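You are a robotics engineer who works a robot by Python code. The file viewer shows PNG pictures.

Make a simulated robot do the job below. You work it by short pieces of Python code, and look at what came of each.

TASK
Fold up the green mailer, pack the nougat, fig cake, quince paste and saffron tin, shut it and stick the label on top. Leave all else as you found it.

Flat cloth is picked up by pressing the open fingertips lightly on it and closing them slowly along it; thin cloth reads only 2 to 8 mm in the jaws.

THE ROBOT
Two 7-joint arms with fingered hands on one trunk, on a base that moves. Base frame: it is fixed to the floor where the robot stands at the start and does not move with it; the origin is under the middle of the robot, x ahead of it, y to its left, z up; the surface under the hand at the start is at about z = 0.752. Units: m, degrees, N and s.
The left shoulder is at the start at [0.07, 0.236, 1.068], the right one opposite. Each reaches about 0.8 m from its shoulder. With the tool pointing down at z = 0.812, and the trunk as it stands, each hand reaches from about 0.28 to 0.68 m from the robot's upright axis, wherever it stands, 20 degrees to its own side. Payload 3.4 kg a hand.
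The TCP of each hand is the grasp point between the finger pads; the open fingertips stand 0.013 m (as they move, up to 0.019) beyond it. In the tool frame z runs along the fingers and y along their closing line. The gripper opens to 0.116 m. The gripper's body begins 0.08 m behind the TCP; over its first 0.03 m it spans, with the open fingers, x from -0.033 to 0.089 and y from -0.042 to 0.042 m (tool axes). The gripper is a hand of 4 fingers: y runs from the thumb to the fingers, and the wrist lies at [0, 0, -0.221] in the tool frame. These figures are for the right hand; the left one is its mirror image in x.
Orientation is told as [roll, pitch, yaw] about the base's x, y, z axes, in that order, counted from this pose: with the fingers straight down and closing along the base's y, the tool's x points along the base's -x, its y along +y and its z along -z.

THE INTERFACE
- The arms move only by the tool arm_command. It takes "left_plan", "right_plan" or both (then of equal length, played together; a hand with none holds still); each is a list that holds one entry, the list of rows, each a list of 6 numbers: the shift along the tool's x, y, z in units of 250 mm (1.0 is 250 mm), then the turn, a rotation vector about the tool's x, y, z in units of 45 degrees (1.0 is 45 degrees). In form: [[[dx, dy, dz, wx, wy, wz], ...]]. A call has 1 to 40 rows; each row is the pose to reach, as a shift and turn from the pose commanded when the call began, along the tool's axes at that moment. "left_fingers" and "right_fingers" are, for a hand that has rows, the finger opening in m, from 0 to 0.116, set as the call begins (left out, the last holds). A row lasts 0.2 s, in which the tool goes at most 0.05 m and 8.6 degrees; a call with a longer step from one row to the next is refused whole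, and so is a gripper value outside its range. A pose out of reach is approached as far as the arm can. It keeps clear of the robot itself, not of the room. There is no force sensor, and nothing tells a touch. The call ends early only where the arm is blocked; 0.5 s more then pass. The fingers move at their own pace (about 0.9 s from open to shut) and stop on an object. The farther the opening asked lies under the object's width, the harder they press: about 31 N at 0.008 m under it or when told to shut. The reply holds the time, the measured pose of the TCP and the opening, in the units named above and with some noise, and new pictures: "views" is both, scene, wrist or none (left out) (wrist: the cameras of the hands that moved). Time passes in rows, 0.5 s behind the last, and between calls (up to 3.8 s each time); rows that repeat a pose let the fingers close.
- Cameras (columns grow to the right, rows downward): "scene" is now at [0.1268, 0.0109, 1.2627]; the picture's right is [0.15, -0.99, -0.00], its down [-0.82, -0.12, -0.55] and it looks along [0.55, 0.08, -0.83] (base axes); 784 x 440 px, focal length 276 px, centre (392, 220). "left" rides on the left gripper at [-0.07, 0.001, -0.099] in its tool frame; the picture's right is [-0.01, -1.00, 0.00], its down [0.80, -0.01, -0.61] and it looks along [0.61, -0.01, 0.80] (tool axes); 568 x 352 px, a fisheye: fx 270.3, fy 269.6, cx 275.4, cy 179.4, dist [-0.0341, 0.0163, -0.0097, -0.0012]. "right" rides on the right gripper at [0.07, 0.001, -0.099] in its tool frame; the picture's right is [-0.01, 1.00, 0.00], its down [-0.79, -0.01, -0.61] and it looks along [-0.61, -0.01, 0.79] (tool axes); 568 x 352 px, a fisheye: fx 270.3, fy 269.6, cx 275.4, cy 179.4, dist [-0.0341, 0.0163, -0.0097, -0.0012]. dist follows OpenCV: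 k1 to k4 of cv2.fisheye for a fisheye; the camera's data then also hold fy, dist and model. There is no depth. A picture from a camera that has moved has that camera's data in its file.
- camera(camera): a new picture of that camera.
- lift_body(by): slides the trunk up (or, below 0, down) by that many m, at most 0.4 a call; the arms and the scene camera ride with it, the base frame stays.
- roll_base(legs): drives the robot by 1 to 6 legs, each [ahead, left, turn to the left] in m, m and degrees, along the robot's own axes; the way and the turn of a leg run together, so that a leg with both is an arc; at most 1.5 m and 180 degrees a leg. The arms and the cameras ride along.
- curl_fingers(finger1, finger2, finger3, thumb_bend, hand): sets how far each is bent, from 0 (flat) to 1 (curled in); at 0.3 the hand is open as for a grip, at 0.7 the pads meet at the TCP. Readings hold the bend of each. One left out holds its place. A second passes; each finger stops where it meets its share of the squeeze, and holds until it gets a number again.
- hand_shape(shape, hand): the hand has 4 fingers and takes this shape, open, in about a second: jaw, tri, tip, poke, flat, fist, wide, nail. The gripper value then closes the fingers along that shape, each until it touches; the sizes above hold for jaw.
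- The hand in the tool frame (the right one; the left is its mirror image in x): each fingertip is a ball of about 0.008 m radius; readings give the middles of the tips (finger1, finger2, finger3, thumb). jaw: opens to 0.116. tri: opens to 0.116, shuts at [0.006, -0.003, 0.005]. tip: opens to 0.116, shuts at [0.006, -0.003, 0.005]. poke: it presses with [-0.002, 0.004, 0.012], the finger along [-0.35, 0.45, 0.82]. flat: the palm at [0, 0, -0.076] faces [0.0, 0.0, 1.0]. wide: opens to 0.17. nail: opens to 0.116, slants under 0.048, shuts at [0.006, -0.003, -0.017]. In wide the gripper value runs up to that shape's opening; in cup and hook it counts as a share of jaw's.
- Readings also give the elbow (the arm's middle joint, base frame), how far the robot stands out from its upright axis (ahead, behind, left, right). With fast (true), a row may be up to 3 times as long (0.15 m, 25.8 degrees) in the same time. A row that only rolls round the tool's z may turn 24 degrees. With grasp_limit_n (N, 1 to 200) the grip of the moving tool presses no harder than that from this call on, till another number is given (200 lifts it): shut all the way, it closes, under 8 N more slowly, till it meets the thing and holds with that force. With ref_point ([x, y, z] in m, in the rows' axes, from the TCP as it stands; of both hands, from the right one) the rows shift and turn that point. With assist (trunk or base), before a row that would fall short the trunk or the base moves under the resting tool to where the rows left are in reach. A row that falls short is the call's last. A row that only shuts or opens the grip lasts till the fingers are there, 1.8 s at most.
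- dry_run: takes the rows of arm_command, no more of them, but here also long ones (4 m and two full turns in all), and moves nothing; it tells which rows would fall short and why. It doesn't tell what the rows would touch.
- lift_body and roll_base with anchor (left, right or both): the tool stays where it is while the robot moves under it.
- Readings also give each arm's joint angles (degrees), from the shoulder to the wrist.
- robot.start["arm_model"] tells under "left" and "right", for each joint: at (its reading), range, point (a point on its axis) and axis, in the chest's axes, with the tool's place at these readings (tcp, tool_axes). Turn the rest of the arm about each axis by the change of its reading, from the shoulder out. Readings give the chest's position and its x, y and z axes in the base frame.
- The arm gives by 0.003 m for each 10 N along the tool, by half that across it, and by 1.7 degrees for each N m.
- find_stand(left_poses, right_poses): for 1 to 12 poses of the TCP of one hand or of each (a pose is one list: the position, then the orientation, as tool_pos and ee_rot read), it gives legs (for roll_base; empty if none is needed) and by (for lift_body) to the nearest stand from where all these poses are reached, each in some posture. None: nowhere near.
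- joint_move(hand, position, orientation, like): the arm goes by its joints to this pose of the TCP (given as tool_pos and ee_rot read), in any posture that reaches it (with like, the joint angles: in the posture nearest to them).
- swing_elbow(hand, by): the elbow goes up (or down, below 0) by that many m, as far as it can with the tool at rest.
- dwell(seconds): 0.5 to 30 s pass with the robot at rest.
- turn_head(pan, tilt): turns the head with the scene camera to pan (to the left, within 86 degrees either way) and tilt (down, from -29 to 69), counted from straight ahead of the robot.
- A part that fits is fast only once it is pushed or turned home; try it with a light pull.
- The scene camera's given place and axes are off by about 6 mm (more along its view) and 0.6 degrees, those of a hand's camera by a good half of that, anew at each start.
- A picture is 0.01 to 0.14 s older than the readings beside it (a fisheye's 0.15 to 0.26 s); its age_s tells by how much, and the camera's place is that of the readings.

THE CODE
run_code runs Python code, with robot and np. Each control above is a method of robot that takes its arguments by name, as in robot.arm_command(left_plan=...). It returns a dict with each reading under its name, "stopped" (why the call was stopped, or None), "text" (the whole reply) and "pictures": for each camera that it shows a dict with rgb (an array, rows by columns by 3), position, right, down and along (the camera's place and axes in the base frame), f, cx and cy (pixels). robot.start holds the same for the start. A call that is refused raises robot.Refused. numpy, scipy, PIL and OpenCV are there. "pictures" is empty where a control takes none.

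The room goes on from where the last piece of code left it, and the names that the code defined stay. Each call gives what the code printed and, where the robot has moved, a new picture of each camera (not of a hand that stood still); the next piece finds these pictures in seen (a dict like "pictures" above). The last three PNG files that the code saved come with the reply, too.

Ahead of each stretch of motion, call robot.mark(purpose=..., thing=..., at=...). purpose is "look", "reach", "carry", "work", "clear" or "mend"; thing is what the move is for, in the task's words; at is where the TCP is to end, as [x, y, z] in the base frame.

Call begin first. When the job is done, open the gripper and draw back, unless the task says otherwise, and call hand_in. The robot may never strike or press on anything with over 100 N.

Request:
begin()

```text
The code runs in /workdir/runs/start0.
clock: 0.0
left_tool_pos: [0.5043, 0.2512, 0.9175]
left_ee_rot: [-0.1, 0.1, 0.0]
left_gripper_width: 0.1159
left_shape: jaw
left_bend: [0.3, 0.3, 0.3, 0.3]
left_fingertips: [[-0.0185, 0.0656, 0.0053], [0.019, 0.0658, 0.0055], [0.0188, -0.0659, 0.0059], [-0.0191, -0.0658, 0.0049]]
left_joint angles: [73.5, 45.9, -54.9, 93.1, -101.2, 113.2, -48.6]
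left_elbow: [0.2735, 0.4158, 1.0236]
right_tool_pos: [0.3652, -0.1885, 0.9687]
right_ee_rot: [0.0, 0.1, 0.0]
right_gripper_width: 0.116
right_shape: jaw
right_bend: [0.3, 0.3, 0.3, 0.3]
right_fingertips: [[0.0191, 0.0663, 0.0051], [-0.0188, 0.0657, 0.005], [-0.0186, -0.0665, 0.0049], [0.0189, -0.0666, 0.0051]]
right_joint angles: [81.2, 52.9, -55.9, 124.5, -78.6, 115.2, 162.6]
right_elbow: [0.2542, -0.4402, 1.0559]
trunk travel left (down, up): [-0.575, 0.365]
robot x, y, heading: [-0.0016, 0.0006, -0.0]
stands out: [0.601, 0.263, 0.493, 0.511]
chest position: [0.0023, -0.0, 1.0678]
chest axes: [[1.0, 0.0, -0.0028], [0.0, 1.0, -0.0001], [0.0028, 0.0001, 1.0]]
head pan, tilt: [8.5, 56.2]
at 0 s; pictures: scene, right, left
```

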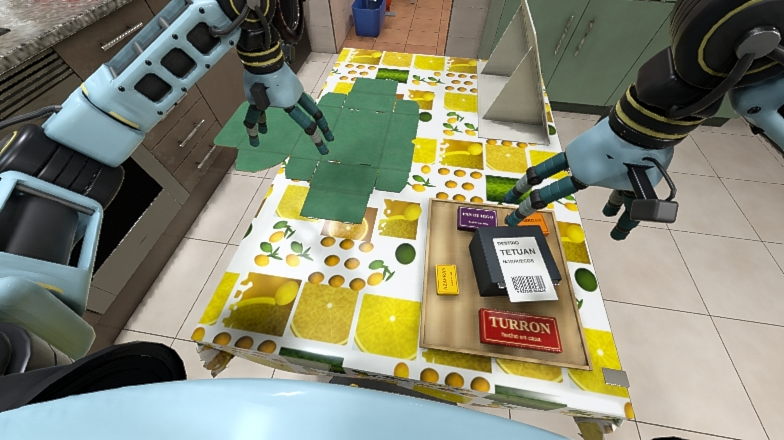

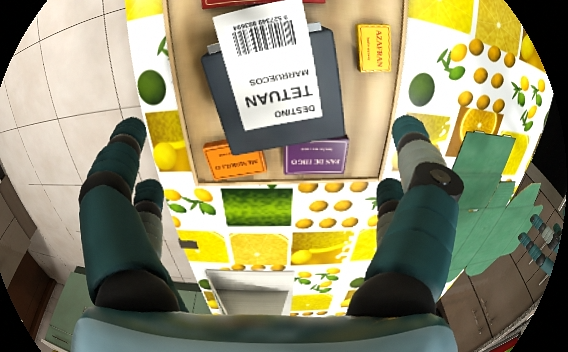

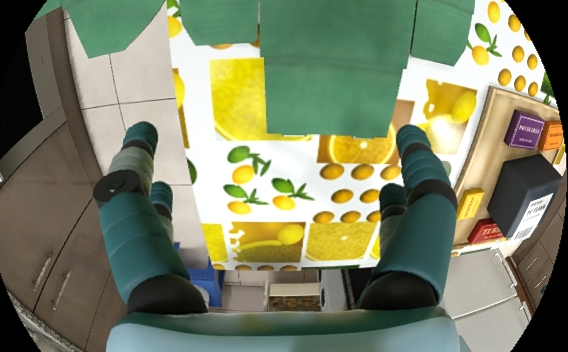

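```python
import numpy as np, cv2, os
from PIL import Image
print(os.getcwd())
st=robot.start
print(st.keys())
for k,v in st.items():
    if k not in('pictures','text'): print(k,v)
for n,p in st['pictures'].items():
    print(n,{k:(v if k!='rgb' else v.shape) for k,v in p.items()})
def save(p,name,s=2,crop=None):
    im=p['rgb'] if isinstance(p,dict) else p
    if crop: im=im[crop[1]:crop[3],crop[0]:crop[2]]
    im=cv2.resize(im,None,fx=s,fy=s,interpolation=cv2.INTER_CUBIC)
    Image.fromarray(im).save(name)
save(st['pictures']['scene'],'a.png',5,(200,60,440,240))
save(st['pictures']['scene'],'b.png',4,(400,160,660,400))
save(st['pictures']['scene'],'c.png',2)
```

```text
/workdir/runs/start0
dict_keys(['stopped', 'text', 'clock', 'left_tool_pos', 'left_ee_rot', 'left_gripper_width', 'left_shape', 'left_bend', 'left_fingertips', 'left_joint angles', 'left_elbow', 'right_tool_pos', 'right_ee_rot', 'right_gripper_width', 'right_shape', 'right_bend', 'right_fingertips', 'right_joint angles', 'right_elbow', 'trunk travel left (down, up)', 'robot x, y, heading', 'stands out', 'chest position', 'chest axes', 'head pan, tilt', 'pictures', 'arm_model'])
stopped None
clock 0.0
left_tool_pos [0.5043, 0.2512, 0.9175]
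left_ee_rot [-0.1, 0.1, 0.0]
left_gripper_width 0.1159
left_shape jaw
left_bend [0.3, 0.3, 0.3, 0.3]
left_fingertips [[-0.0185, 0.0656, 0.0053], [0.019, 0.0658, 0.0055], [0.0188, -0.0659, 0.0059], [-0.0191, -0.0658, 0.0049]]
left_joint angles [73.5, 45.9, -54.9, 93.1, -101.2, 113.2, -48.6]
left_elbow [0.2735, 0.4158, 1.0236]
right_tool_pos [0.3652, -0.1885, 0.9687]
right_ee_rot [0.0, 0.1, 0.0]
right_gripper_width 0.116
right_shape jaw
right_bend [0.3, 0.3, 0.3, 0.3]
right_fingertips [[0.0191, 0.0663, 0.0051], [-0.0188, 0.0657, 0.005], [-0.0186, -0.0665, 0.0049], [0.0189, -0.0666, 0.0051]]
right_joint angles [81.2, 52.9, -55.9, 124.5, -78.6, 115.2, 162.6]
right_elbow [0.2542, -0.4402, 1.0559]
trunk travel left (down, up) [-0.575, 0.365]
robot x, y, heading [-0.0016, 0.0006, -0.0]
stands out [0.601, 0.263, 0.493, 0.511]
chest position [0.0023, -0.0, 1.0678]
chest axes [[1.0, 0.0, -0.0028], [0.0, 1.0, -0.0001], [0.0028, 0.0001, 1.0]]
head pan, tilt [8.5, 56.2]
arm_model {'left': {'at': [73.51, 45.86, -54.88, 93.1, -101.16, 113.2, -48.62], 'range': [[-66.0, 170.0], [-23.0, 147.0], [-147.0, 147.0], [2.0, 144.0], [-164.0, 164.0], [-115.0, 115.0], [-172.0, 172.0]], 'point': [[0.067, 0.1691, 0.0003], [0.067, 0.236, 0.0003], [0.1219, 0.2949, -0.0158], [0.2706, 0.4159, -0.0422], [0.3577, 0.3766, -0.0086], [0.4996, 0.2512, 0.0733], [0.4999, 0.2512, 0.0183]], 'axis': [[0.0, -1.0, -0.0001], [0.2812, -0.0001, 0.9597], [-0.6683, -0.7176, 0.1958], [0.1662, -0.4006, -0.901], [-0.6879, 0.6076, -0.397], [0.6611, 0.7503, 0.0031], [-0.0045, -0.0001, 1.0]], 'slides': [False, False, False, False, False, False, False], 'tcp': [0.5006, 0.2512, -0.1481], 'tool_axes': [[-1.0, 0.0001, -0.0045], [0.0001, 1.0, 0.0001], [0.0045, 0.0001, -1.0]]}, 'right': {'at': [81.2, 52.91, -55.87, 124.52, -78.56, 115.17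, 162.56], 'range': [[-66.0, 170.0], [-23.0, 147.0], [-147.0, 147.0], [2.0, 144.0], [-164.0, 164.0], [-115.0, 115.0], [-172.0, 172.0]], 'point': [[0.067, -0.1693, 0.0003], [0.067, -0.2362, 0.0003], [0.116, -0.3016, -0.0072], [0.2513, -0.44, -0.0115], [0.3035, -0.3669, 0.0352], [0.3591, -0.1887, 0.1233], [0.3593, -0.1887, 0.0683]], 'axis': [[0.0, -1.0, -0.0001], [-0.1502, 0.0001, -0.9887], [0.5962, -0.7977, -0.0906], [-0.3181, -0.3384, 0.8856], [0.2695, 0.8633, 0.4267], [-0.954, 0.2998, -0.0041], [0.0044, 0.0003, -1.0]], 'slides': [False, False, False, False, False, False, False], 'tcp': [0.3601, -0.1887, -0.0981], 'tool_axes': [[-1.0, 0.0001, -0.0044], [0.0001, 1.0, 0.0003], [0.0044, 0.0003, -1.0]]}}
scene {'position': array([0.1268, 0.0109, 1.2627]), 'right': array([ 1.470e-01, -9.891e-01, -3.000e-04]), 'down': array([-0.8237, -0.1222, -0.5537]), 'along': array([ 0.5477,  0.0817, -0.8327]), 'f': 276.2, 'cx': 392.0, 'cy': 220.0, 'age_s': 0.067, 'rgb': (440, 784, 3)}
right {'position': array([ 0.295 , -0.1894,  1.0669]), 'right': array([ 0.0101,  1.    , -0.    ]), 'down': array([ 0.7965, -0.008 ,  0.6046]), 'along': array([ 0.6045, -0.0061, -0.7966]), 'f': 270.3, 'cx': 275.4, 'cy': 179.4, 'fy': 269.6, 'dist': array([-0.0341,  0.0163, -0.0097, -0.0012]), 'model': 'fisheye', 'age_s': 0.197, 'rgb': (352, 568, 3)}
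left {'position': array([0.5754, 0.251 , 1.0155]), 'right': array([ 0.0088, -1.    , -0.0011]), 'down': array([-0.7938, -0.0076,  0.6081]), 'along': array([-0.608 , -0.0045, -0.7939]), 'f': 270.3, 'cx': 275.4, 'cy': 179.4, 'fy': 269.6, 'dist': array([-0.0341,  0.0163, -0.0097, -0.0012]), 'model': 'fisheye', 'age_s': 0.201, 'rgb': (352, 568, 3)}
at 0 s; pictures: a.png, b.png, c.png
```

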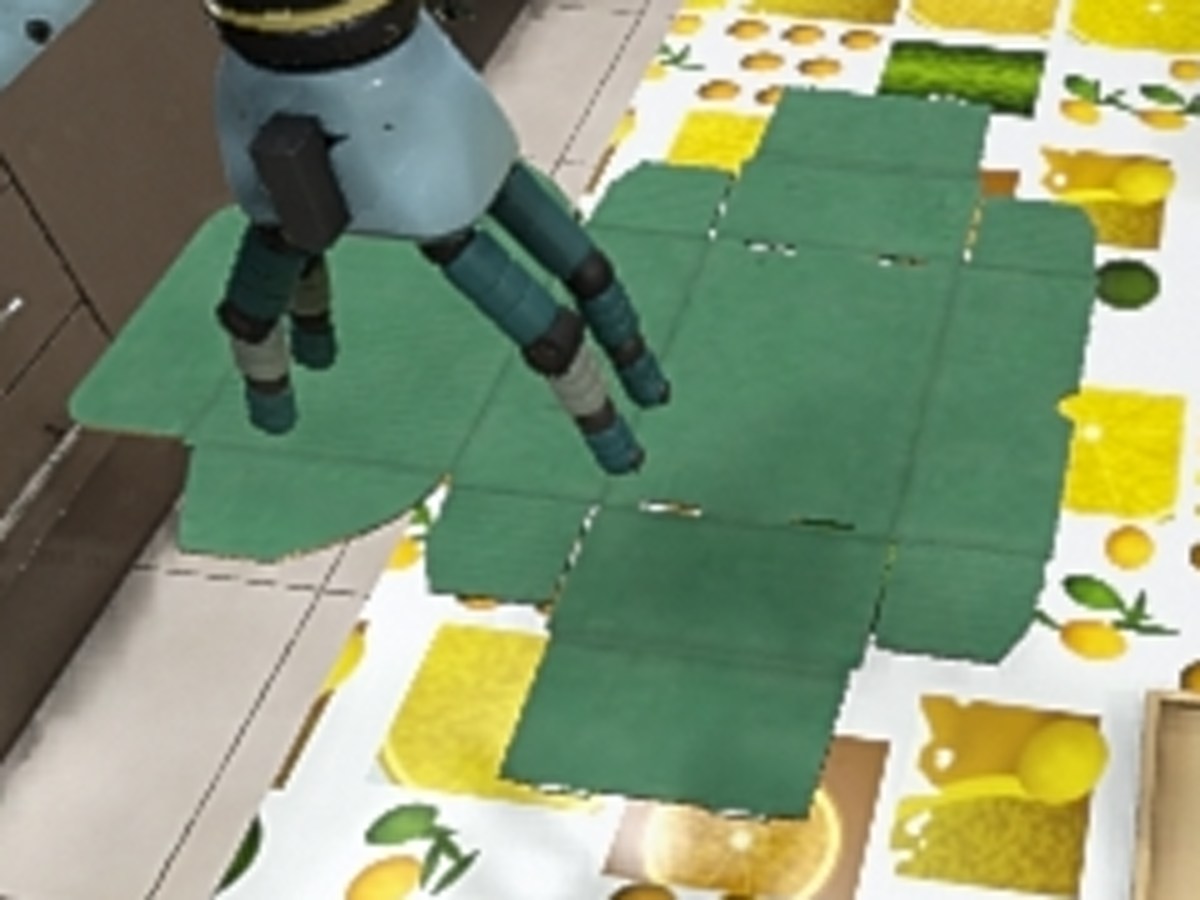

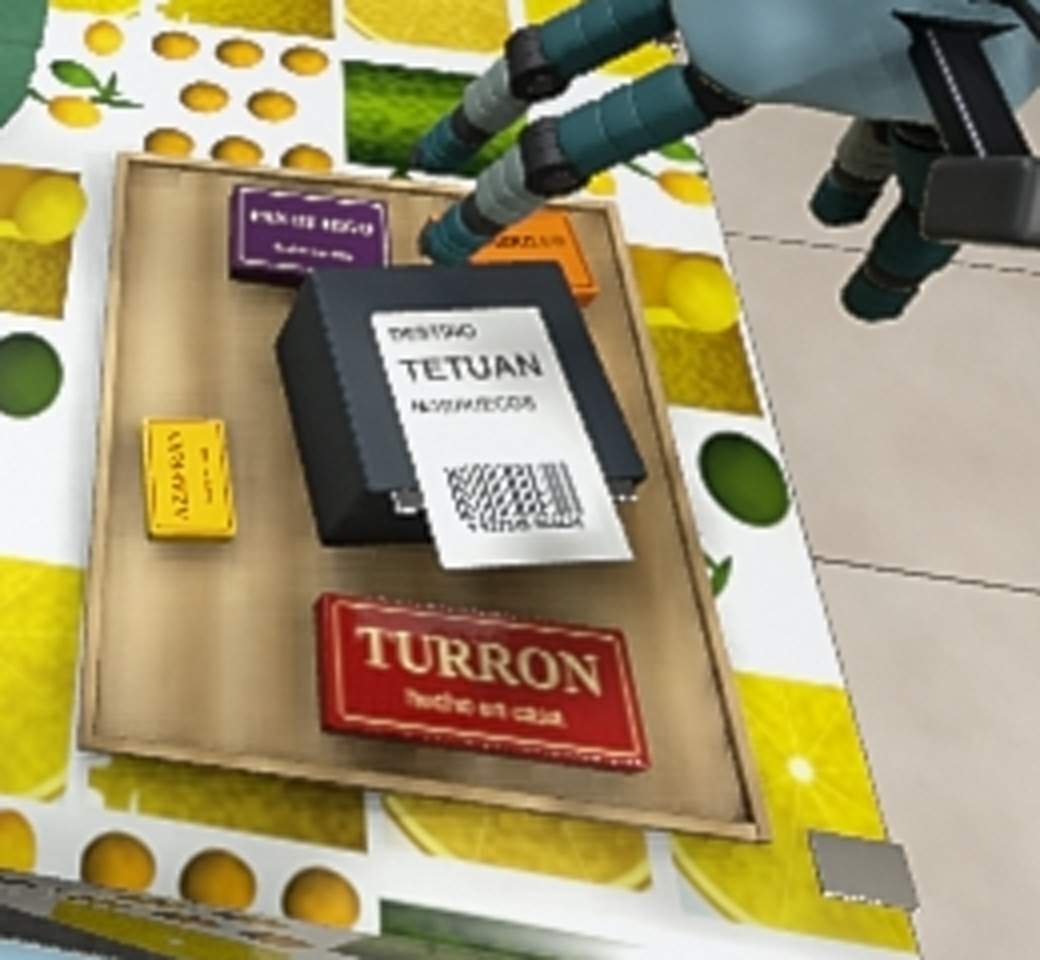

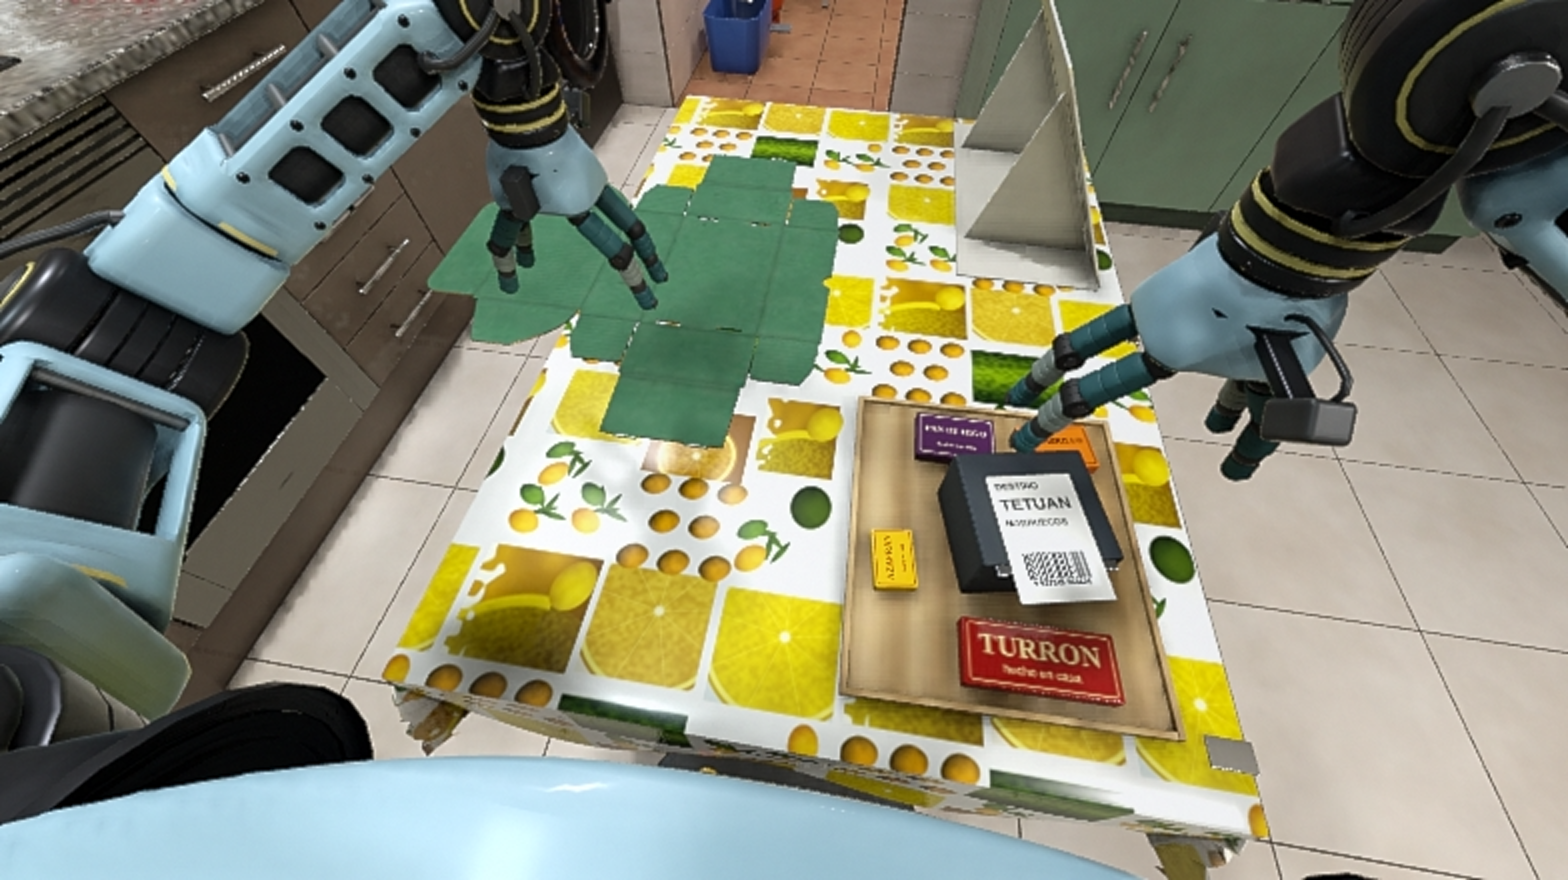

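```python
from scipy.spatial.transform import Rotation as Rot
def proj(p,P):
    P=np.atleast_2d(np.asarray(P,float))
    d=P-p['position']
    x=d@p['right'];y=d@p['down'];z=d@p['along']
    if p.get('model')=='fisheye':
        r=np.hypot(x,y);th=np.arctan2(r,z);k=p['dist']
        td=th*(1+k[0]*th**2+k[1]*th**4+k[2]*th**6+k[3]*th**8)
        s=td/np.maximum(r,1e-9)
        u=p['f']*x*s+p['cx'];v=p['fy']*y*s+p['cy']
        bad=th>1.35
        u=np.where(bad,-1e4,u)
    else:
        u=p['f']*x/z+p['cx'];v=p['f']*y/z+p['cy']
        u=np.where(z<=0,-1e4,u)
    return np.stack([u,v],-1)
def ray(p,u,v):
    if p.get('model')=='fisheye':
        a=(u-p['cx'])/p['f'];b=(v-p['cy'])/p['fy'];td=np.hypot(a,b);k=p['dist'];th=td
        for _ in range(20):
            f=th*(1+k[0]*th**2+k[1]*th**4+k[2]*th**6+k[3]*th**8)-td
            df=1+3*k[0]*th**2+5*k[1]*th**4+7*k[2]*th**6+9*k[3]*th**8
            th-=f/df
        s=np.sin(th)/max(td,1e-9)
        d=a*s*p['right']+b*s*p['down']+np.cos(th)*p['along']
    else:
        d=(u-p['cx'])/p['f']*p['right']+(v-p['cy'])/p['f']*p['down']+p['along']
    return d/np.linalg.norm(d)
def onz(p,u,v,z):
    d=ray(p,u,v);t=(z-p['position'][2])/d[2]
    return p['position']+t*d
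def tri(obs):
    A=np.zeros((3,3));b=np.zeros(3)
    for p,u,v in obs:
        d=ray(p,u,v);M=np.eye(3)-np.outer(d,d);A+=M;b+=M@p['position']
    X=np.linalg.solve(A,b)
    return X,[float(np.linalg.norm(np.cross(X-p['position'],ray(p,u,v)))) for p,u,v in obs]
def ortho(p,name,xr,yr,z,res=0.0006,grid=0.05,pts=None):
    xs=np.arange(xr[1],xr[0],-res);ys=np.arange(yr[1],yr[0],-res)
    X,Y=np.meshgrid(xs,ys,indexing='ij')
    uv=proj(p,np.stack([X.ravel(),Y.ravel(),np.full(X.size,z)],-1)).reshape(X.shape+(2,)).astype(np.float32)
    im=cv2.remap(p['rgb'],uv[...,0]-0.5,uv[...,1]-0.5,cv2.INTER_CUBIC)
    im=np.ascontiguousarray(im)
    if grid:
        for x in np.arange(np.ceil(xr[0]/grid)*grid,xr[1],grid):
            r=int(round((xr[1]-x)/res));cv2.line(im,(0,r),(12,r),(255,0,0),1);cv2.putText(im,'%.2f'%x,(14,r+4),0,0.4,(255,0,0),1)
            for y in np.arange(np.ceil(yr[0]/grid)*grid,yr[1],grid):
                c=int(round((yr[1]-y)/res));cv2.drawMarker(im,(c,r),(255,0,0),0,6,1)
        for y in np.arange(np.ceil(yr[0]/grid)*grid,yr[1],grid):
            c=int(round((yr[1]-y)/res));cv2.putText(im,'%.2f'%y,(c-14,12),0,0.4,(255,0,0),1)
    if pts is not None:
        for q in pts: cv2.circle(im,(int(round((yr[1]-q[1])/res)),int(round((xr[1]-q[0])/res))),3,(255,0,255),1)
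    if name: Image.fromarray(im).save(name)
    return im
S0=st['pictures']
ortho(S0['scene'],'a.png',(0.35,1.05),(-0.05,0.65),0.754,0.0006)
ortho(S0['left'],'b.png',(0.25,0.75),(-0.05,0.55),0.754,0.0006)
ortho(S0['scene'],'c.png',(0.1,1.3),(-0.45,0.65),0.754,0.001,0.1)
```

```text
at 0 s; pictures: a.png, b.png, c.png
```

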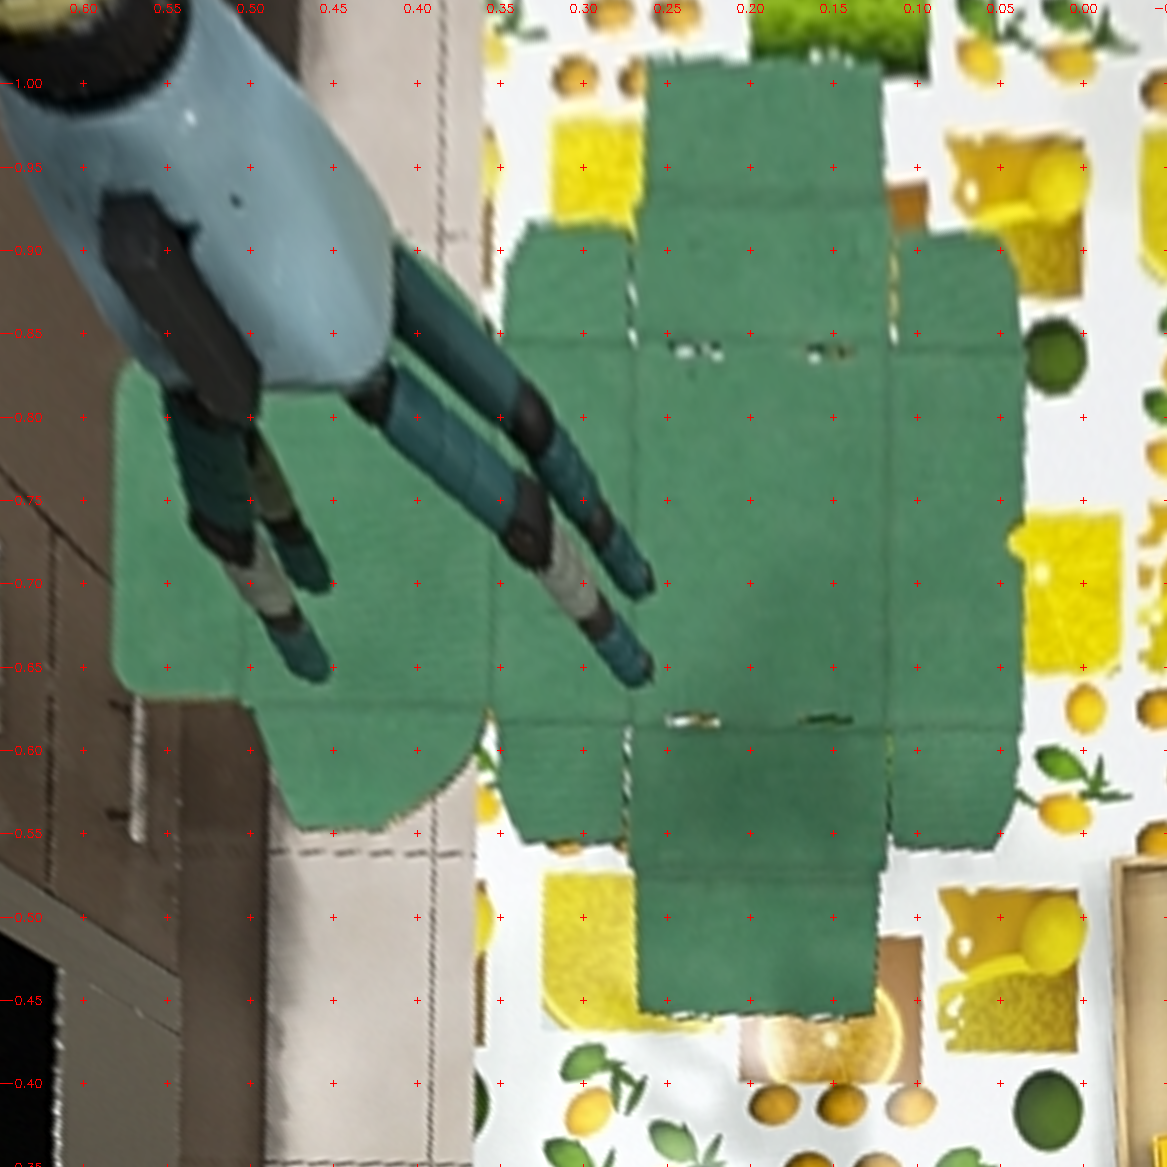

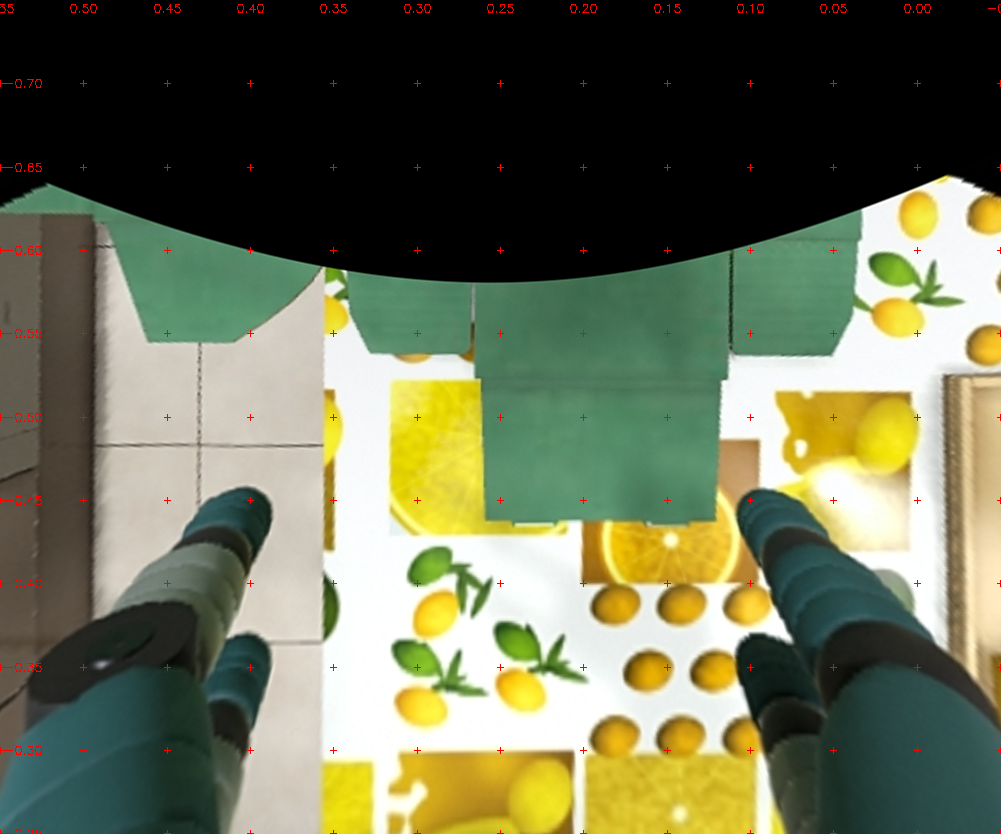

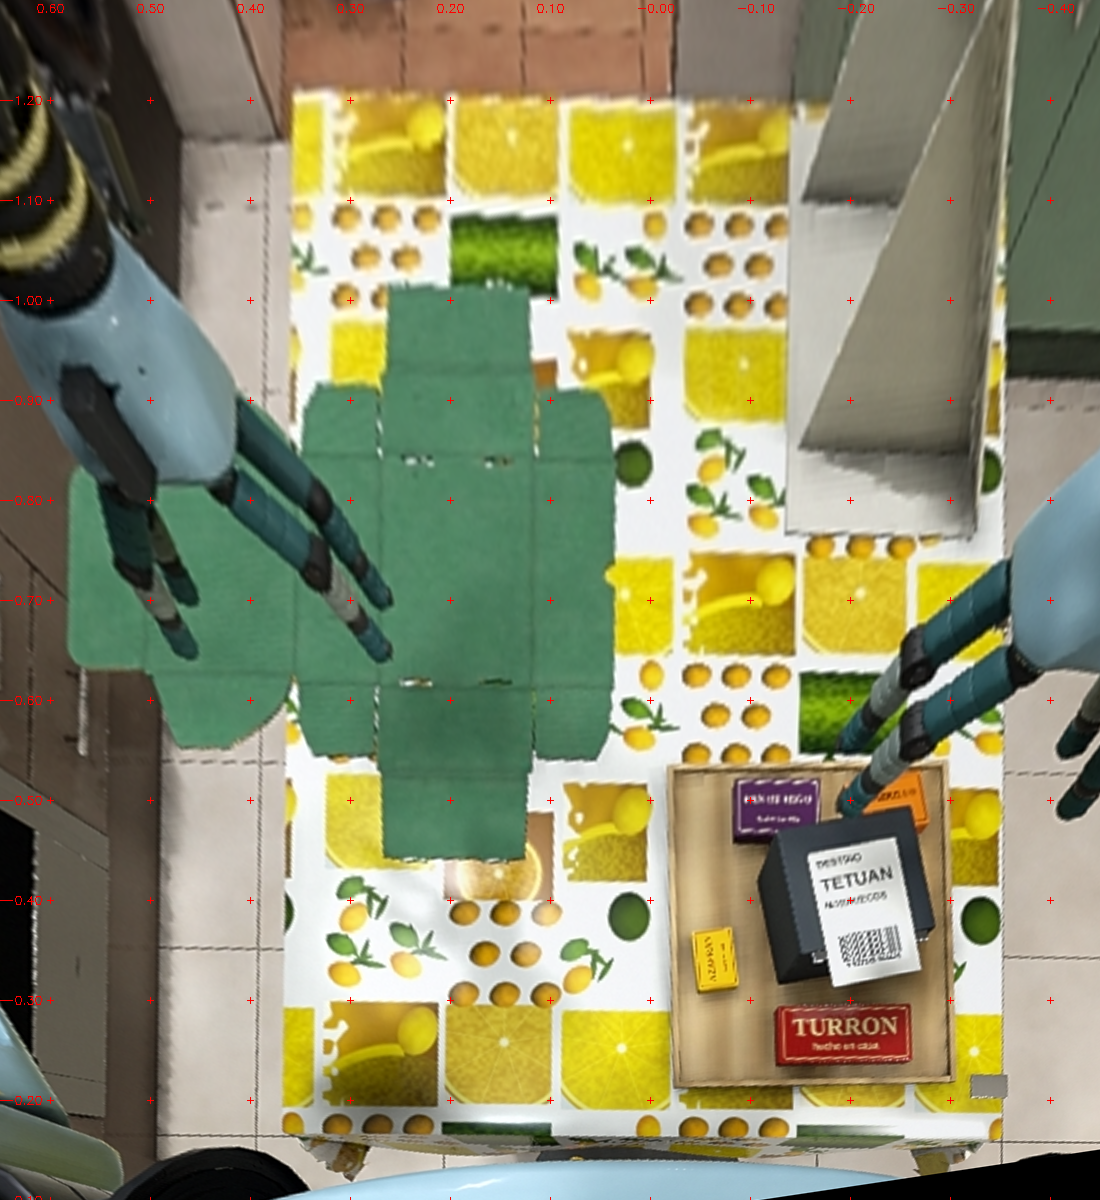

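```python
def snap(cam,n=1):
    ps=[robot.camera(camera=cam)['pictures'][cam] for _ in range(n)]
    p=dict(ps[-1])
    if n>1:
        p['rgb']=np.clip(np.mean([q['rgb'].astype(float) for q in ps],0)+0.5,0,255).astype(np.uint8)
        for k in('position','right','down','along'): p[k]=np.mean([q[k] for q in ps],0)
    return p
r=robot.camera(camera='scene');print(r['text'])
A0={c:snap(c,4) for c in('scene','left','right')}
save(A0['left'],'a.png',3,(40,0,520,180))
save(A0['right'],'b.png',6,(420,100,568,300))
save(A0['right'],'c.png',4,(150,0,430,200))
print([m for m in dir(robot) if not m.startswith('_')])
```

```text
taken
['Refused', 'start']
at 0 s; pictures: a.png, b.png, c.png
```

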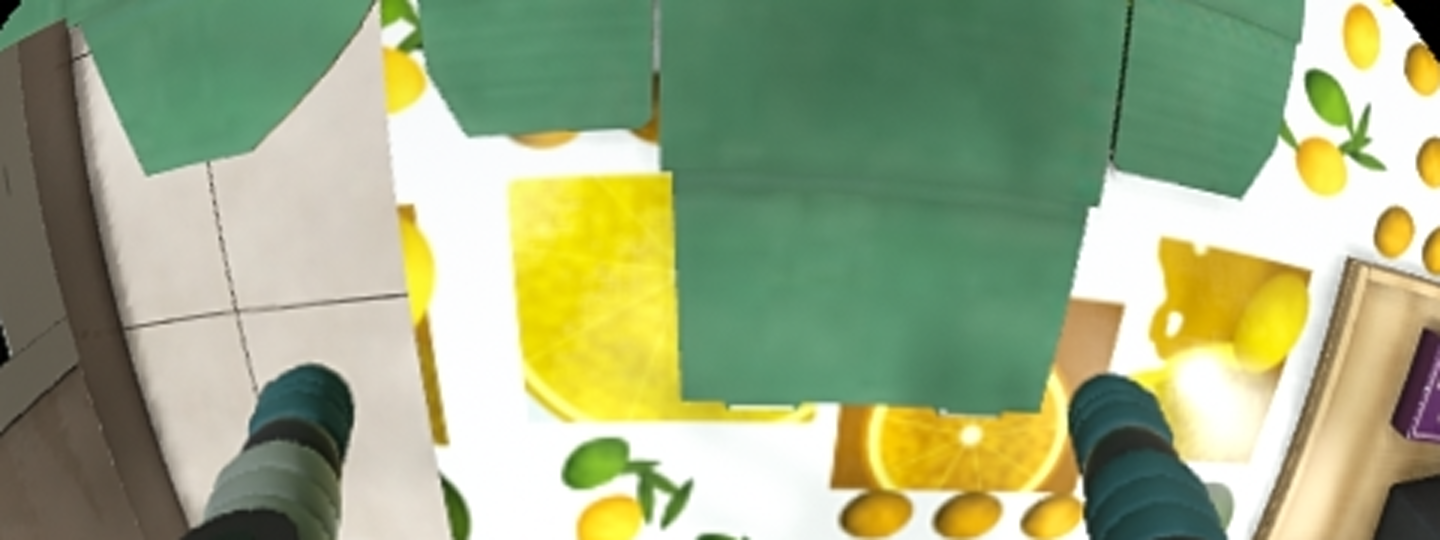

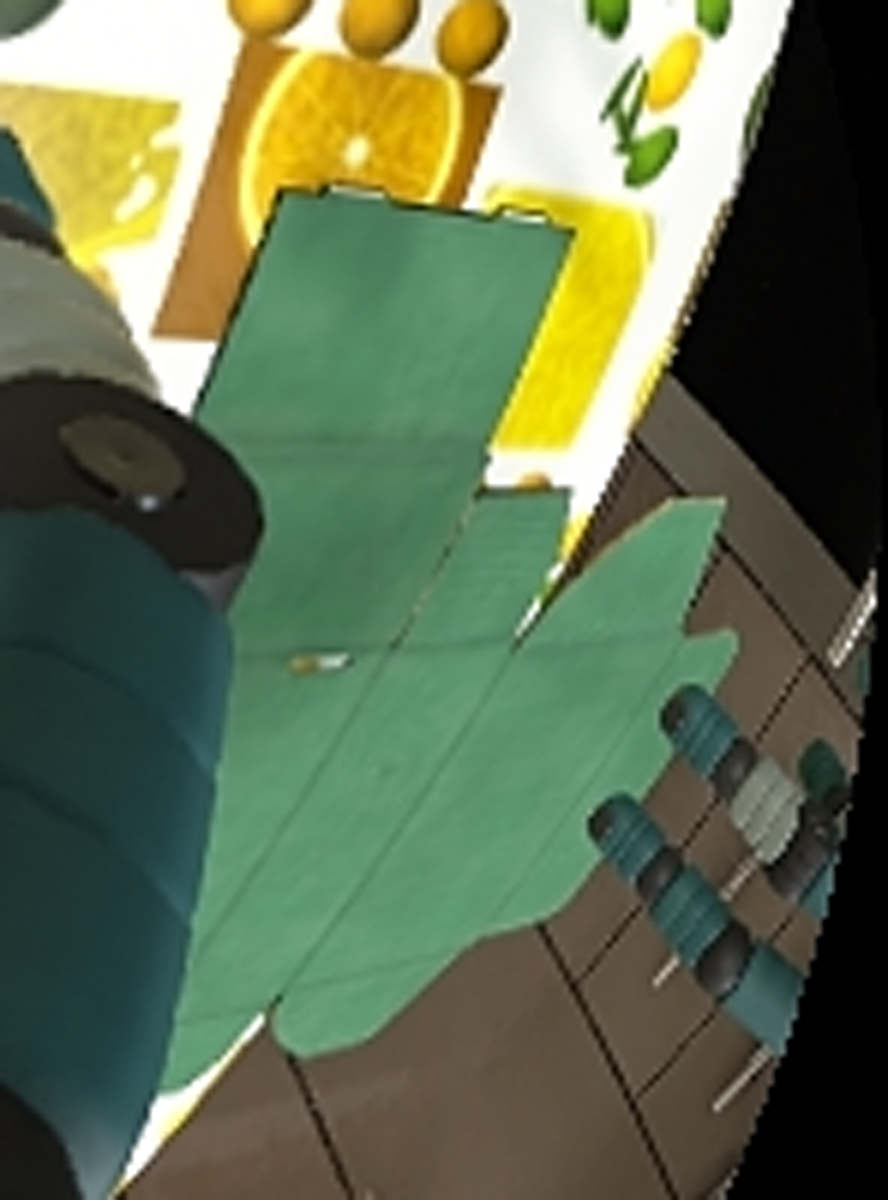

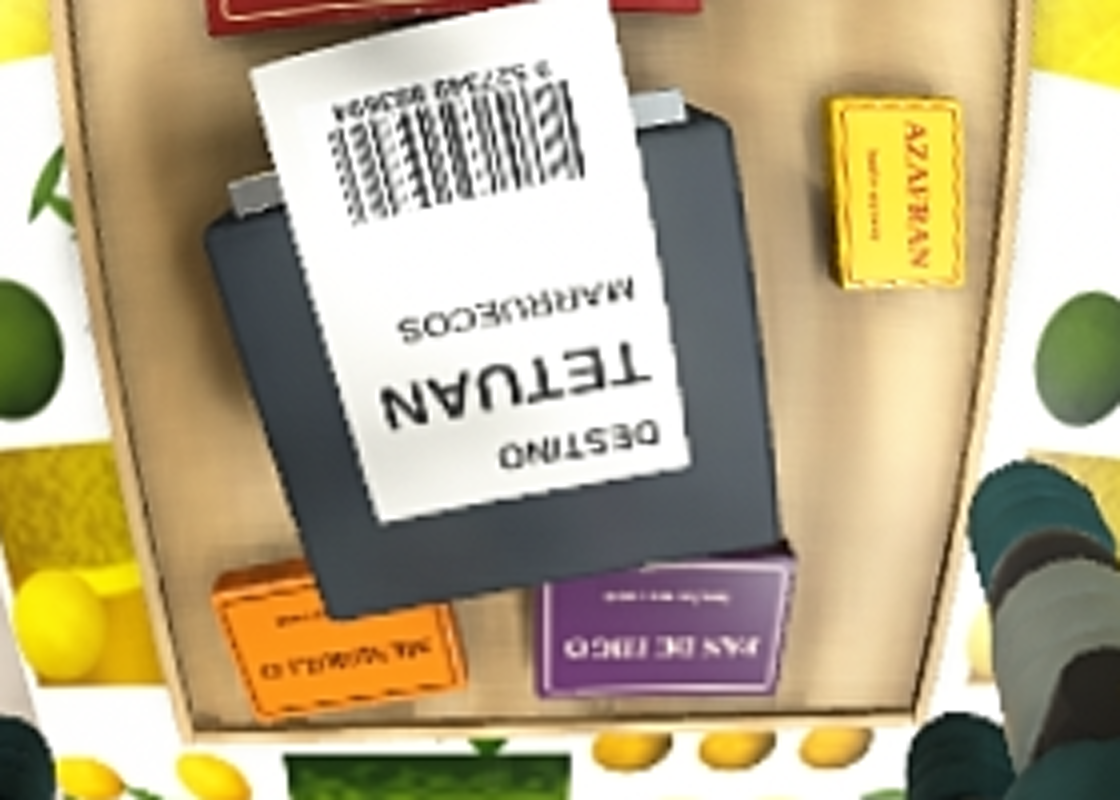

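```python
from scipy.optimize import least_squares
CAL={c:np.zeros(6) for c in('scene','left','right')}
ZT=0.752
def corr(p,c,cal=None):
    k=(cal or CAL)[c]
    M=np.stack([p['right'],p['down'],p['along']],1)
    U,_,Vt=np.linalg.svd(M);M=U@Vt
    q=dict(p);q['position']=p['position']+M@k[:3]
    M2=M@Rot.from_rotvec(k[3:]).as_matrix()
    q['right'],q['down'],q['along']=M2.T
    return q
def rays(p,uv):
    return np.array([ray(p,u,v) for u,v in uv])
def onzs(p,uv,z):
    d=rays(p,uv);t=(z-p['position'][2])/d[:,2];return p['position']+t[:,None]*d
def match(pa,ca,pb,cb,xr=(0.18,1.0),yr=(-0.34,0.35),res=0.001,W=18,Sr=14,thr=0.93,excl=None):
    a=corr(pa,ca);b=corr(pb,cb)
    A=ortho(a,None,xr,yr,ZT,res,0);B=ortho(b,None,xr,yr,ZT,res,0)
    def okmask(I):
        h=cv2.cvtColor(I,cv2.COLOR_RGB2HSV)
        green=(h[...,0]>58)&(h[...,0]<115)&(h[...,1]>50)
        dark=I.max(-1)<35
        return ~(green|dark)
    ma,mb=okmask(A),okmask(B)
    ga=cv2.GaussianBlur(A[...,2].astype(np.float32),(0,0),1.5);gb=cv2.GaussianBlur(B[...,2].astype(np.float32),(0,0),1.5)
    pts=cv2.goodFeaturesToTrack(ga,600,0.03,14,blockSize=15)
    out=[]
    if pts is None: return out
    for c,r_ in pts[:,0].astype(int):
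        if r_<W+Sr or c<W+Sr or r_+W+Sr>=A.shape[0] or c+W+Sr>=A.shape[1]: continue
        x=xr[1]-r_*res;y=yr[1]-c*res
        if x<0.60 and y<0.005: continue
        if x>0.74 and y<-0.11: continue
        if excl and excl(x,y): continue
        if ma[r_-W:r_+W+1,c-W:c+W+1].mean()<0.99 or mb[r_-W:r_+W+1,c-W:c+W+1].mean()<0.97: continue
        m=cv2.matchTemplate(gb[r_-W-Sr:r_+W+Sr+1,c-W-Sr:c+W+Sr+1],ga[r_-W:r_+W+1,c-W:c+W+1],cv2.TM_CCOEFF_NORMED)
        i,j=np.unravel_index(m.argmax(),m.shape)
        if m[i,j]<thr or i in(0,2*Sr) or j in(0,2*Sr): continue
        di=0.5*(m[i-1,j]-m[i+1,j])/(m[i-1,j]-2*m[i,j]+m[i+1,j]);dj=0.5*(m[i,j-1]-m[i,j+1])/(m[i,j-1]-2*m[i,j]+m[i,j+1])
        Pa=[x,y,ZT];Pb=[x-(i+di-Sr)*res,y-(j+dj-Sr)*res,ZT]
        out.append((proj(a,Pa)[0],proj(b,Pb)[0],Pa,Pb))
    return out
PAIRS=[]
def addpair(pa,ca,pb,cb,**k):
    m=match(pa,ca,pb,cb,**k)
    if len(m)>=4:
        d=np.array([np.subtract(x[3],x[2]) for x in m])
        print(ca,cb,len(m),'shift mm',np.round(np.median(d,0)*1e3,1),np.round(d.std(0)*1e3,1))
        def camrays(p,uv):
            M=np.stack([p['right'],p['down'],p['along']],1);return rays(p,uv)@M
        PAIRS.append((pa,ca,camrays(pa,[x[0] for x in m]),pb,cb,camrays(pb,[x[1] for x in m])))
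    else: print(ca,cb,'few',len(m))
addpair(A0['scene'],'scene',A0['left'],'left');addpair(A0['scene'],'scene',A0['right'],'right');addpair(A0['left'],'left',A0['right'],'right')
def solvecal(zsig=0.002):
    global ZT
    names=['scene','left','right']
    def f(v):
        cal={n:v[6*i:6*i+6] for i,n in enumerate(names)};z=v[18];out=[]
        for pa,ca,ra,pb,cb,rb in PAIRS:
            X=[]
            for p,c,rr in((pa,ca,ra),(pb,cb,rb)):
                q=corr(p,c,cal);d=rr@np.stack([q['right'],q['down'],q['along']],0)
                X.append(q['position']+((z-q['position'][2])/d[:,2])[:,None]*d)
            out.append(((X[0]-X[1])[:,:2]/0.001).ravel()*min(1,np.sqrt(25/len(ra))))
        for n in names:
            s=1 if n=='scene' else 0.55
            out.append(cal[n][:3]/(np.array([0.0035,0.0035,0.006])*s));out.append(cal[n][3:]/(np.radians(0.45)*s))
        out.append([(z-0.752)/zsig])
        return np.concatenate(out)
    v0=np.concatenate([CAL[n] for n in names]+[[ZT]])
    s=least_squares(f,v0,loss='soft_l1',x_scale=0.003)
    for i,n in enumerate(names):
        CAL[n]=s.x[6*i:6*i+6];print(n,np.round(CAL[n][:3]*1e3,1),np.round(np.degrees(CAL[n][3:]),2))
    ZT=s.x[18];print('ZT',ZT,'rms',np.sqrt(np.mean(s.fun**2)))
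solvecal()
ortho(corr(A0['scene'],'scene'),'a.png',(0.38,1.05),(-0.02,0.62),0.754,0.0005)
ortho(corr(A0['left'],'left'),'b.png',(0.38,0.70),(-0.02,0.55),0.754,0.0004)
```

```text
scene left 40 shift mm [-2.6 -7.3  0. ] [2.2 2.3 0. ]
scene right few 0
left right 38 shift mm [  3.4 -11.9   0. ] [1.7 0.9 0. ]
scene [ 3.   1.1 -2.3] [-0.2   0.53 -0.49]
left [ 1.2 -0.5 -4.9] [-0.09  0.16  0.2 ]
right [ 4.4 -0.4 -2.1] [ 0.33  0.26 -0.09]
ZT 0.7512320617260323 rms 0.8582383668015977
at 0 s; pictures: a.png, b.png
```

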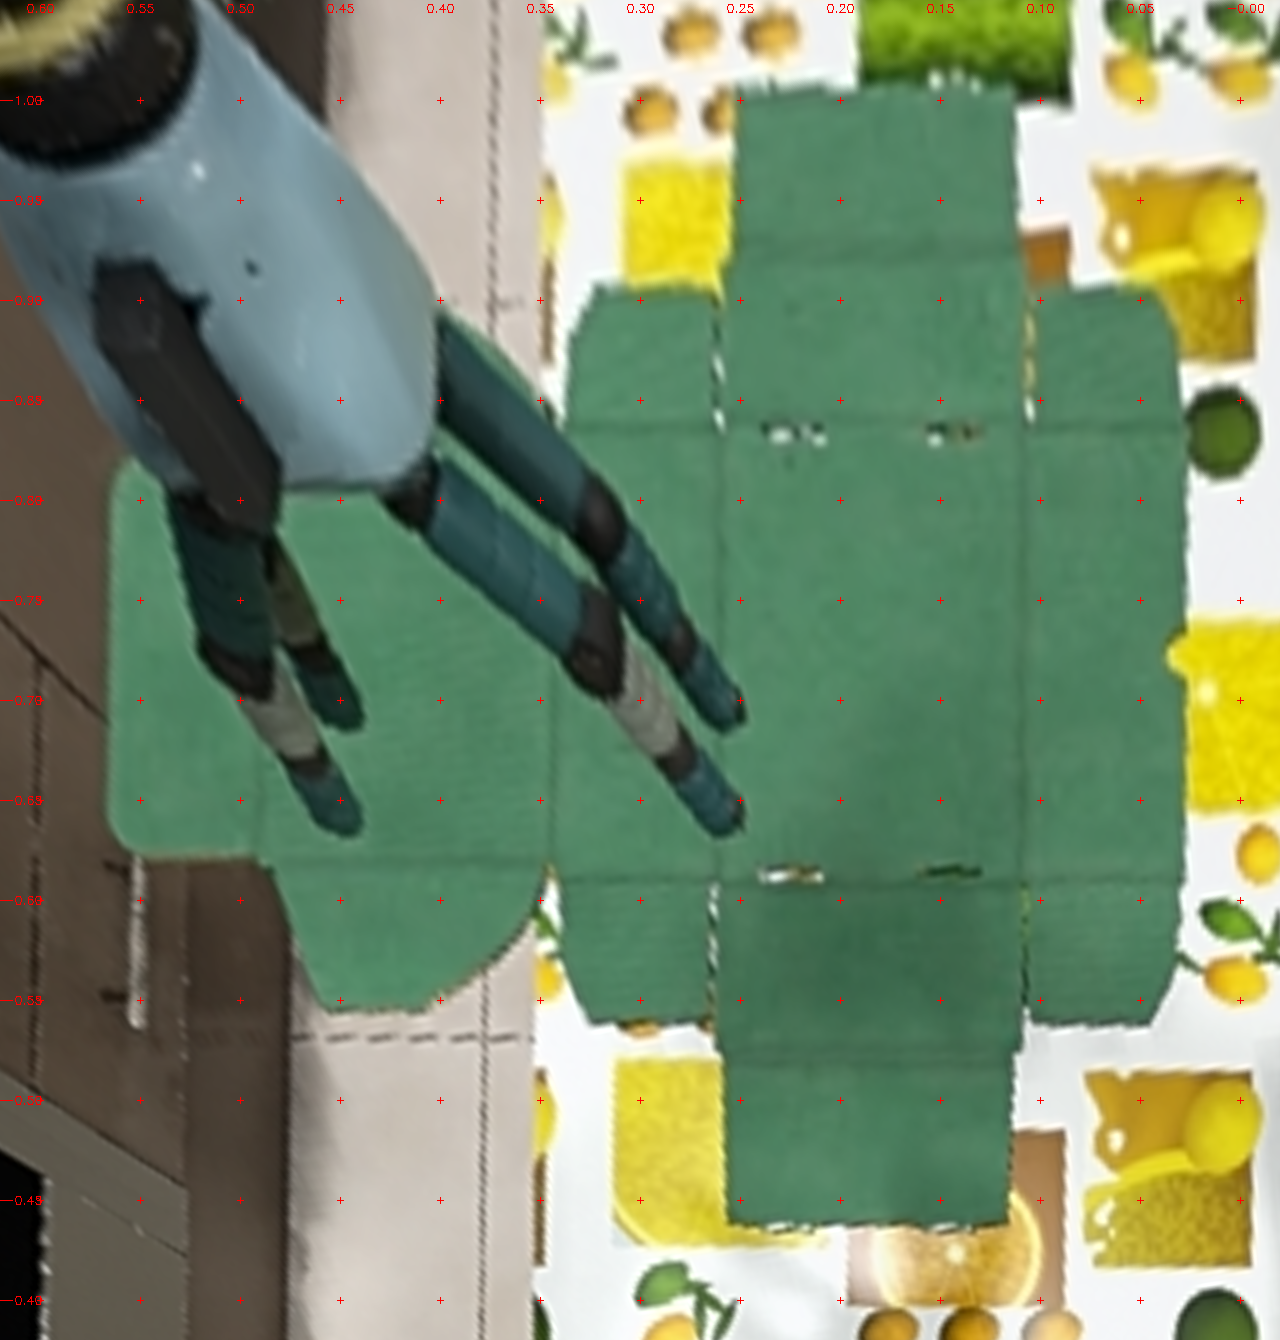

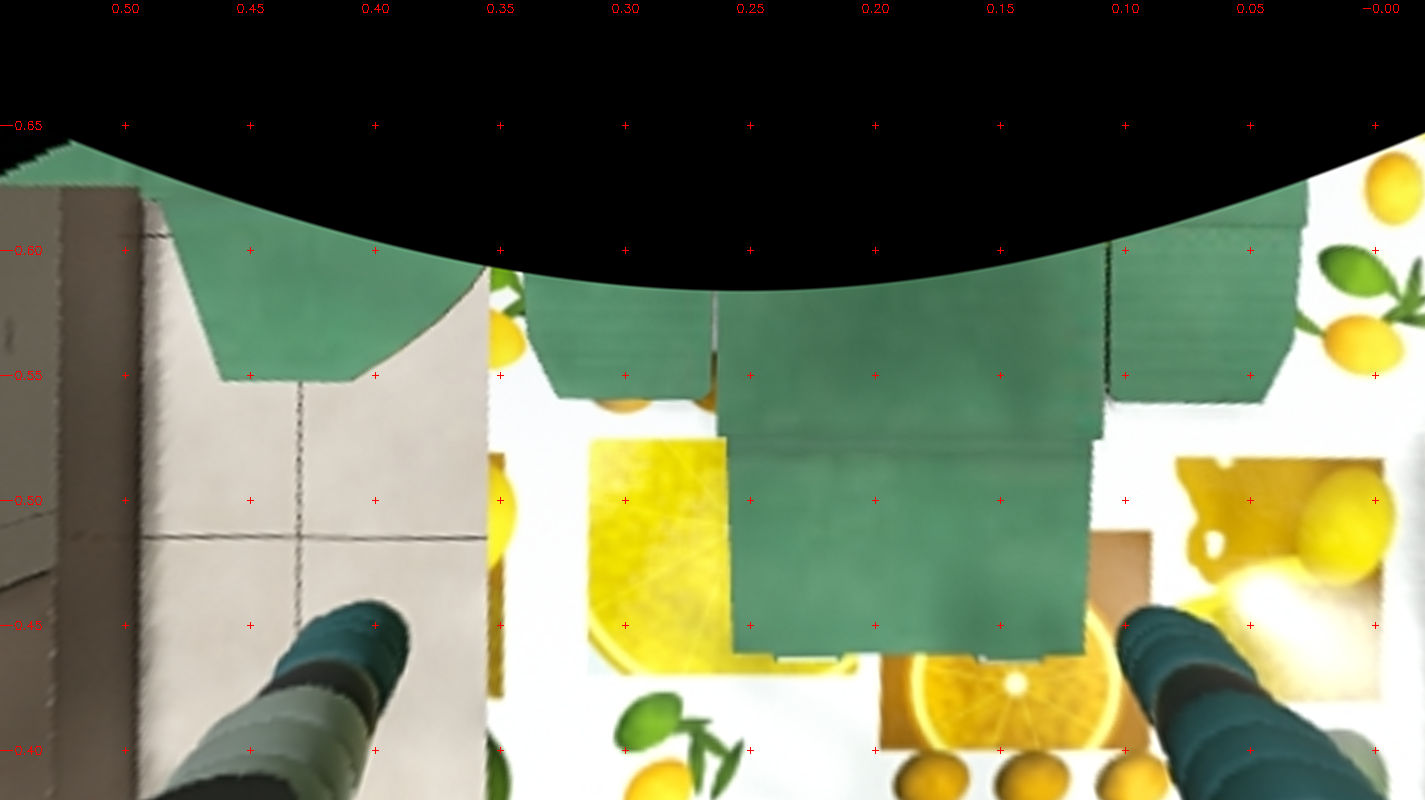

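```python
R0=np.diag([-1.,1,-1])
def eul(r,p,y): return Rot.from_euler('xyz',[r,p,y],degrees=True).as_matrix()@R0
def toeul(R): return Rot.from_matrix(R@R0.T).as_euler('xyz',degrees=True)
def planeview(p,name,o,ea,eb,ar,br,res=0.0004,grid=0.02):
    o,ea,eb=map(lambda t:np.array(t,float),(o,ea,eb))
    As=np.arange(ar[0],ar[1],res);Bs=np.arange(br[1],br[0],-res)
    B,A=np.meshgrid(Bs,As,indexing='ij')
    uv=proj(p,o+A.reshape(-1,1)*ea+B.reshape(-1,1)*eb).reshape(A.shape+(2,)).astype(np.float32)
    im=np.ascontiguousarray(cv2.remap(p['rgb'],uv[...,0]-0.5,uv[...,1]-0.5,cv2.INTER_CUBIC))
    if grid:
        for b in np.arange(np.ceil(br[0]/grid)*grid,br[1],grid):
            r=int(round((br[1]-b)/res));cv2.putText(im,'%.2f'%b,(2,r+4),0,0.4,(255,0,0),1)
            for a in np.arange(np.ceil(ar[0]/grid)*grid,ar[1],grid):
                cv2.drawMarker(im,(int(round((a-ar[0])/res)),r),(255,0,0),0,6,1)
        for a in np.arange(np.ceil(ar[0]/grid)*grid,ar[1],grid):
            cv2.putText(im,'%.2f'%a,(int(round((a-ar[0])/res))-14,12),0,0.4,(255,0,0),1)
    if name: Image.fromarray(im).save(name)
    return im
sc=corr(A0['scene'],'scene')
planeview(sc,'a.png',[0.5043-0.019,0.2512,0.9175],[0,-1,0],[0,0,1],(-0.12,0.12),(-0.04,0.32))
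planeview(sc,'b.png',[0.3652-0.019,-0.1885,0.9687],[0,-1,0],[0,0,1],(-0.12,0.12),(-0.04,0.32))
```

```text
at 0 s; pictures: a.png, b.png
```

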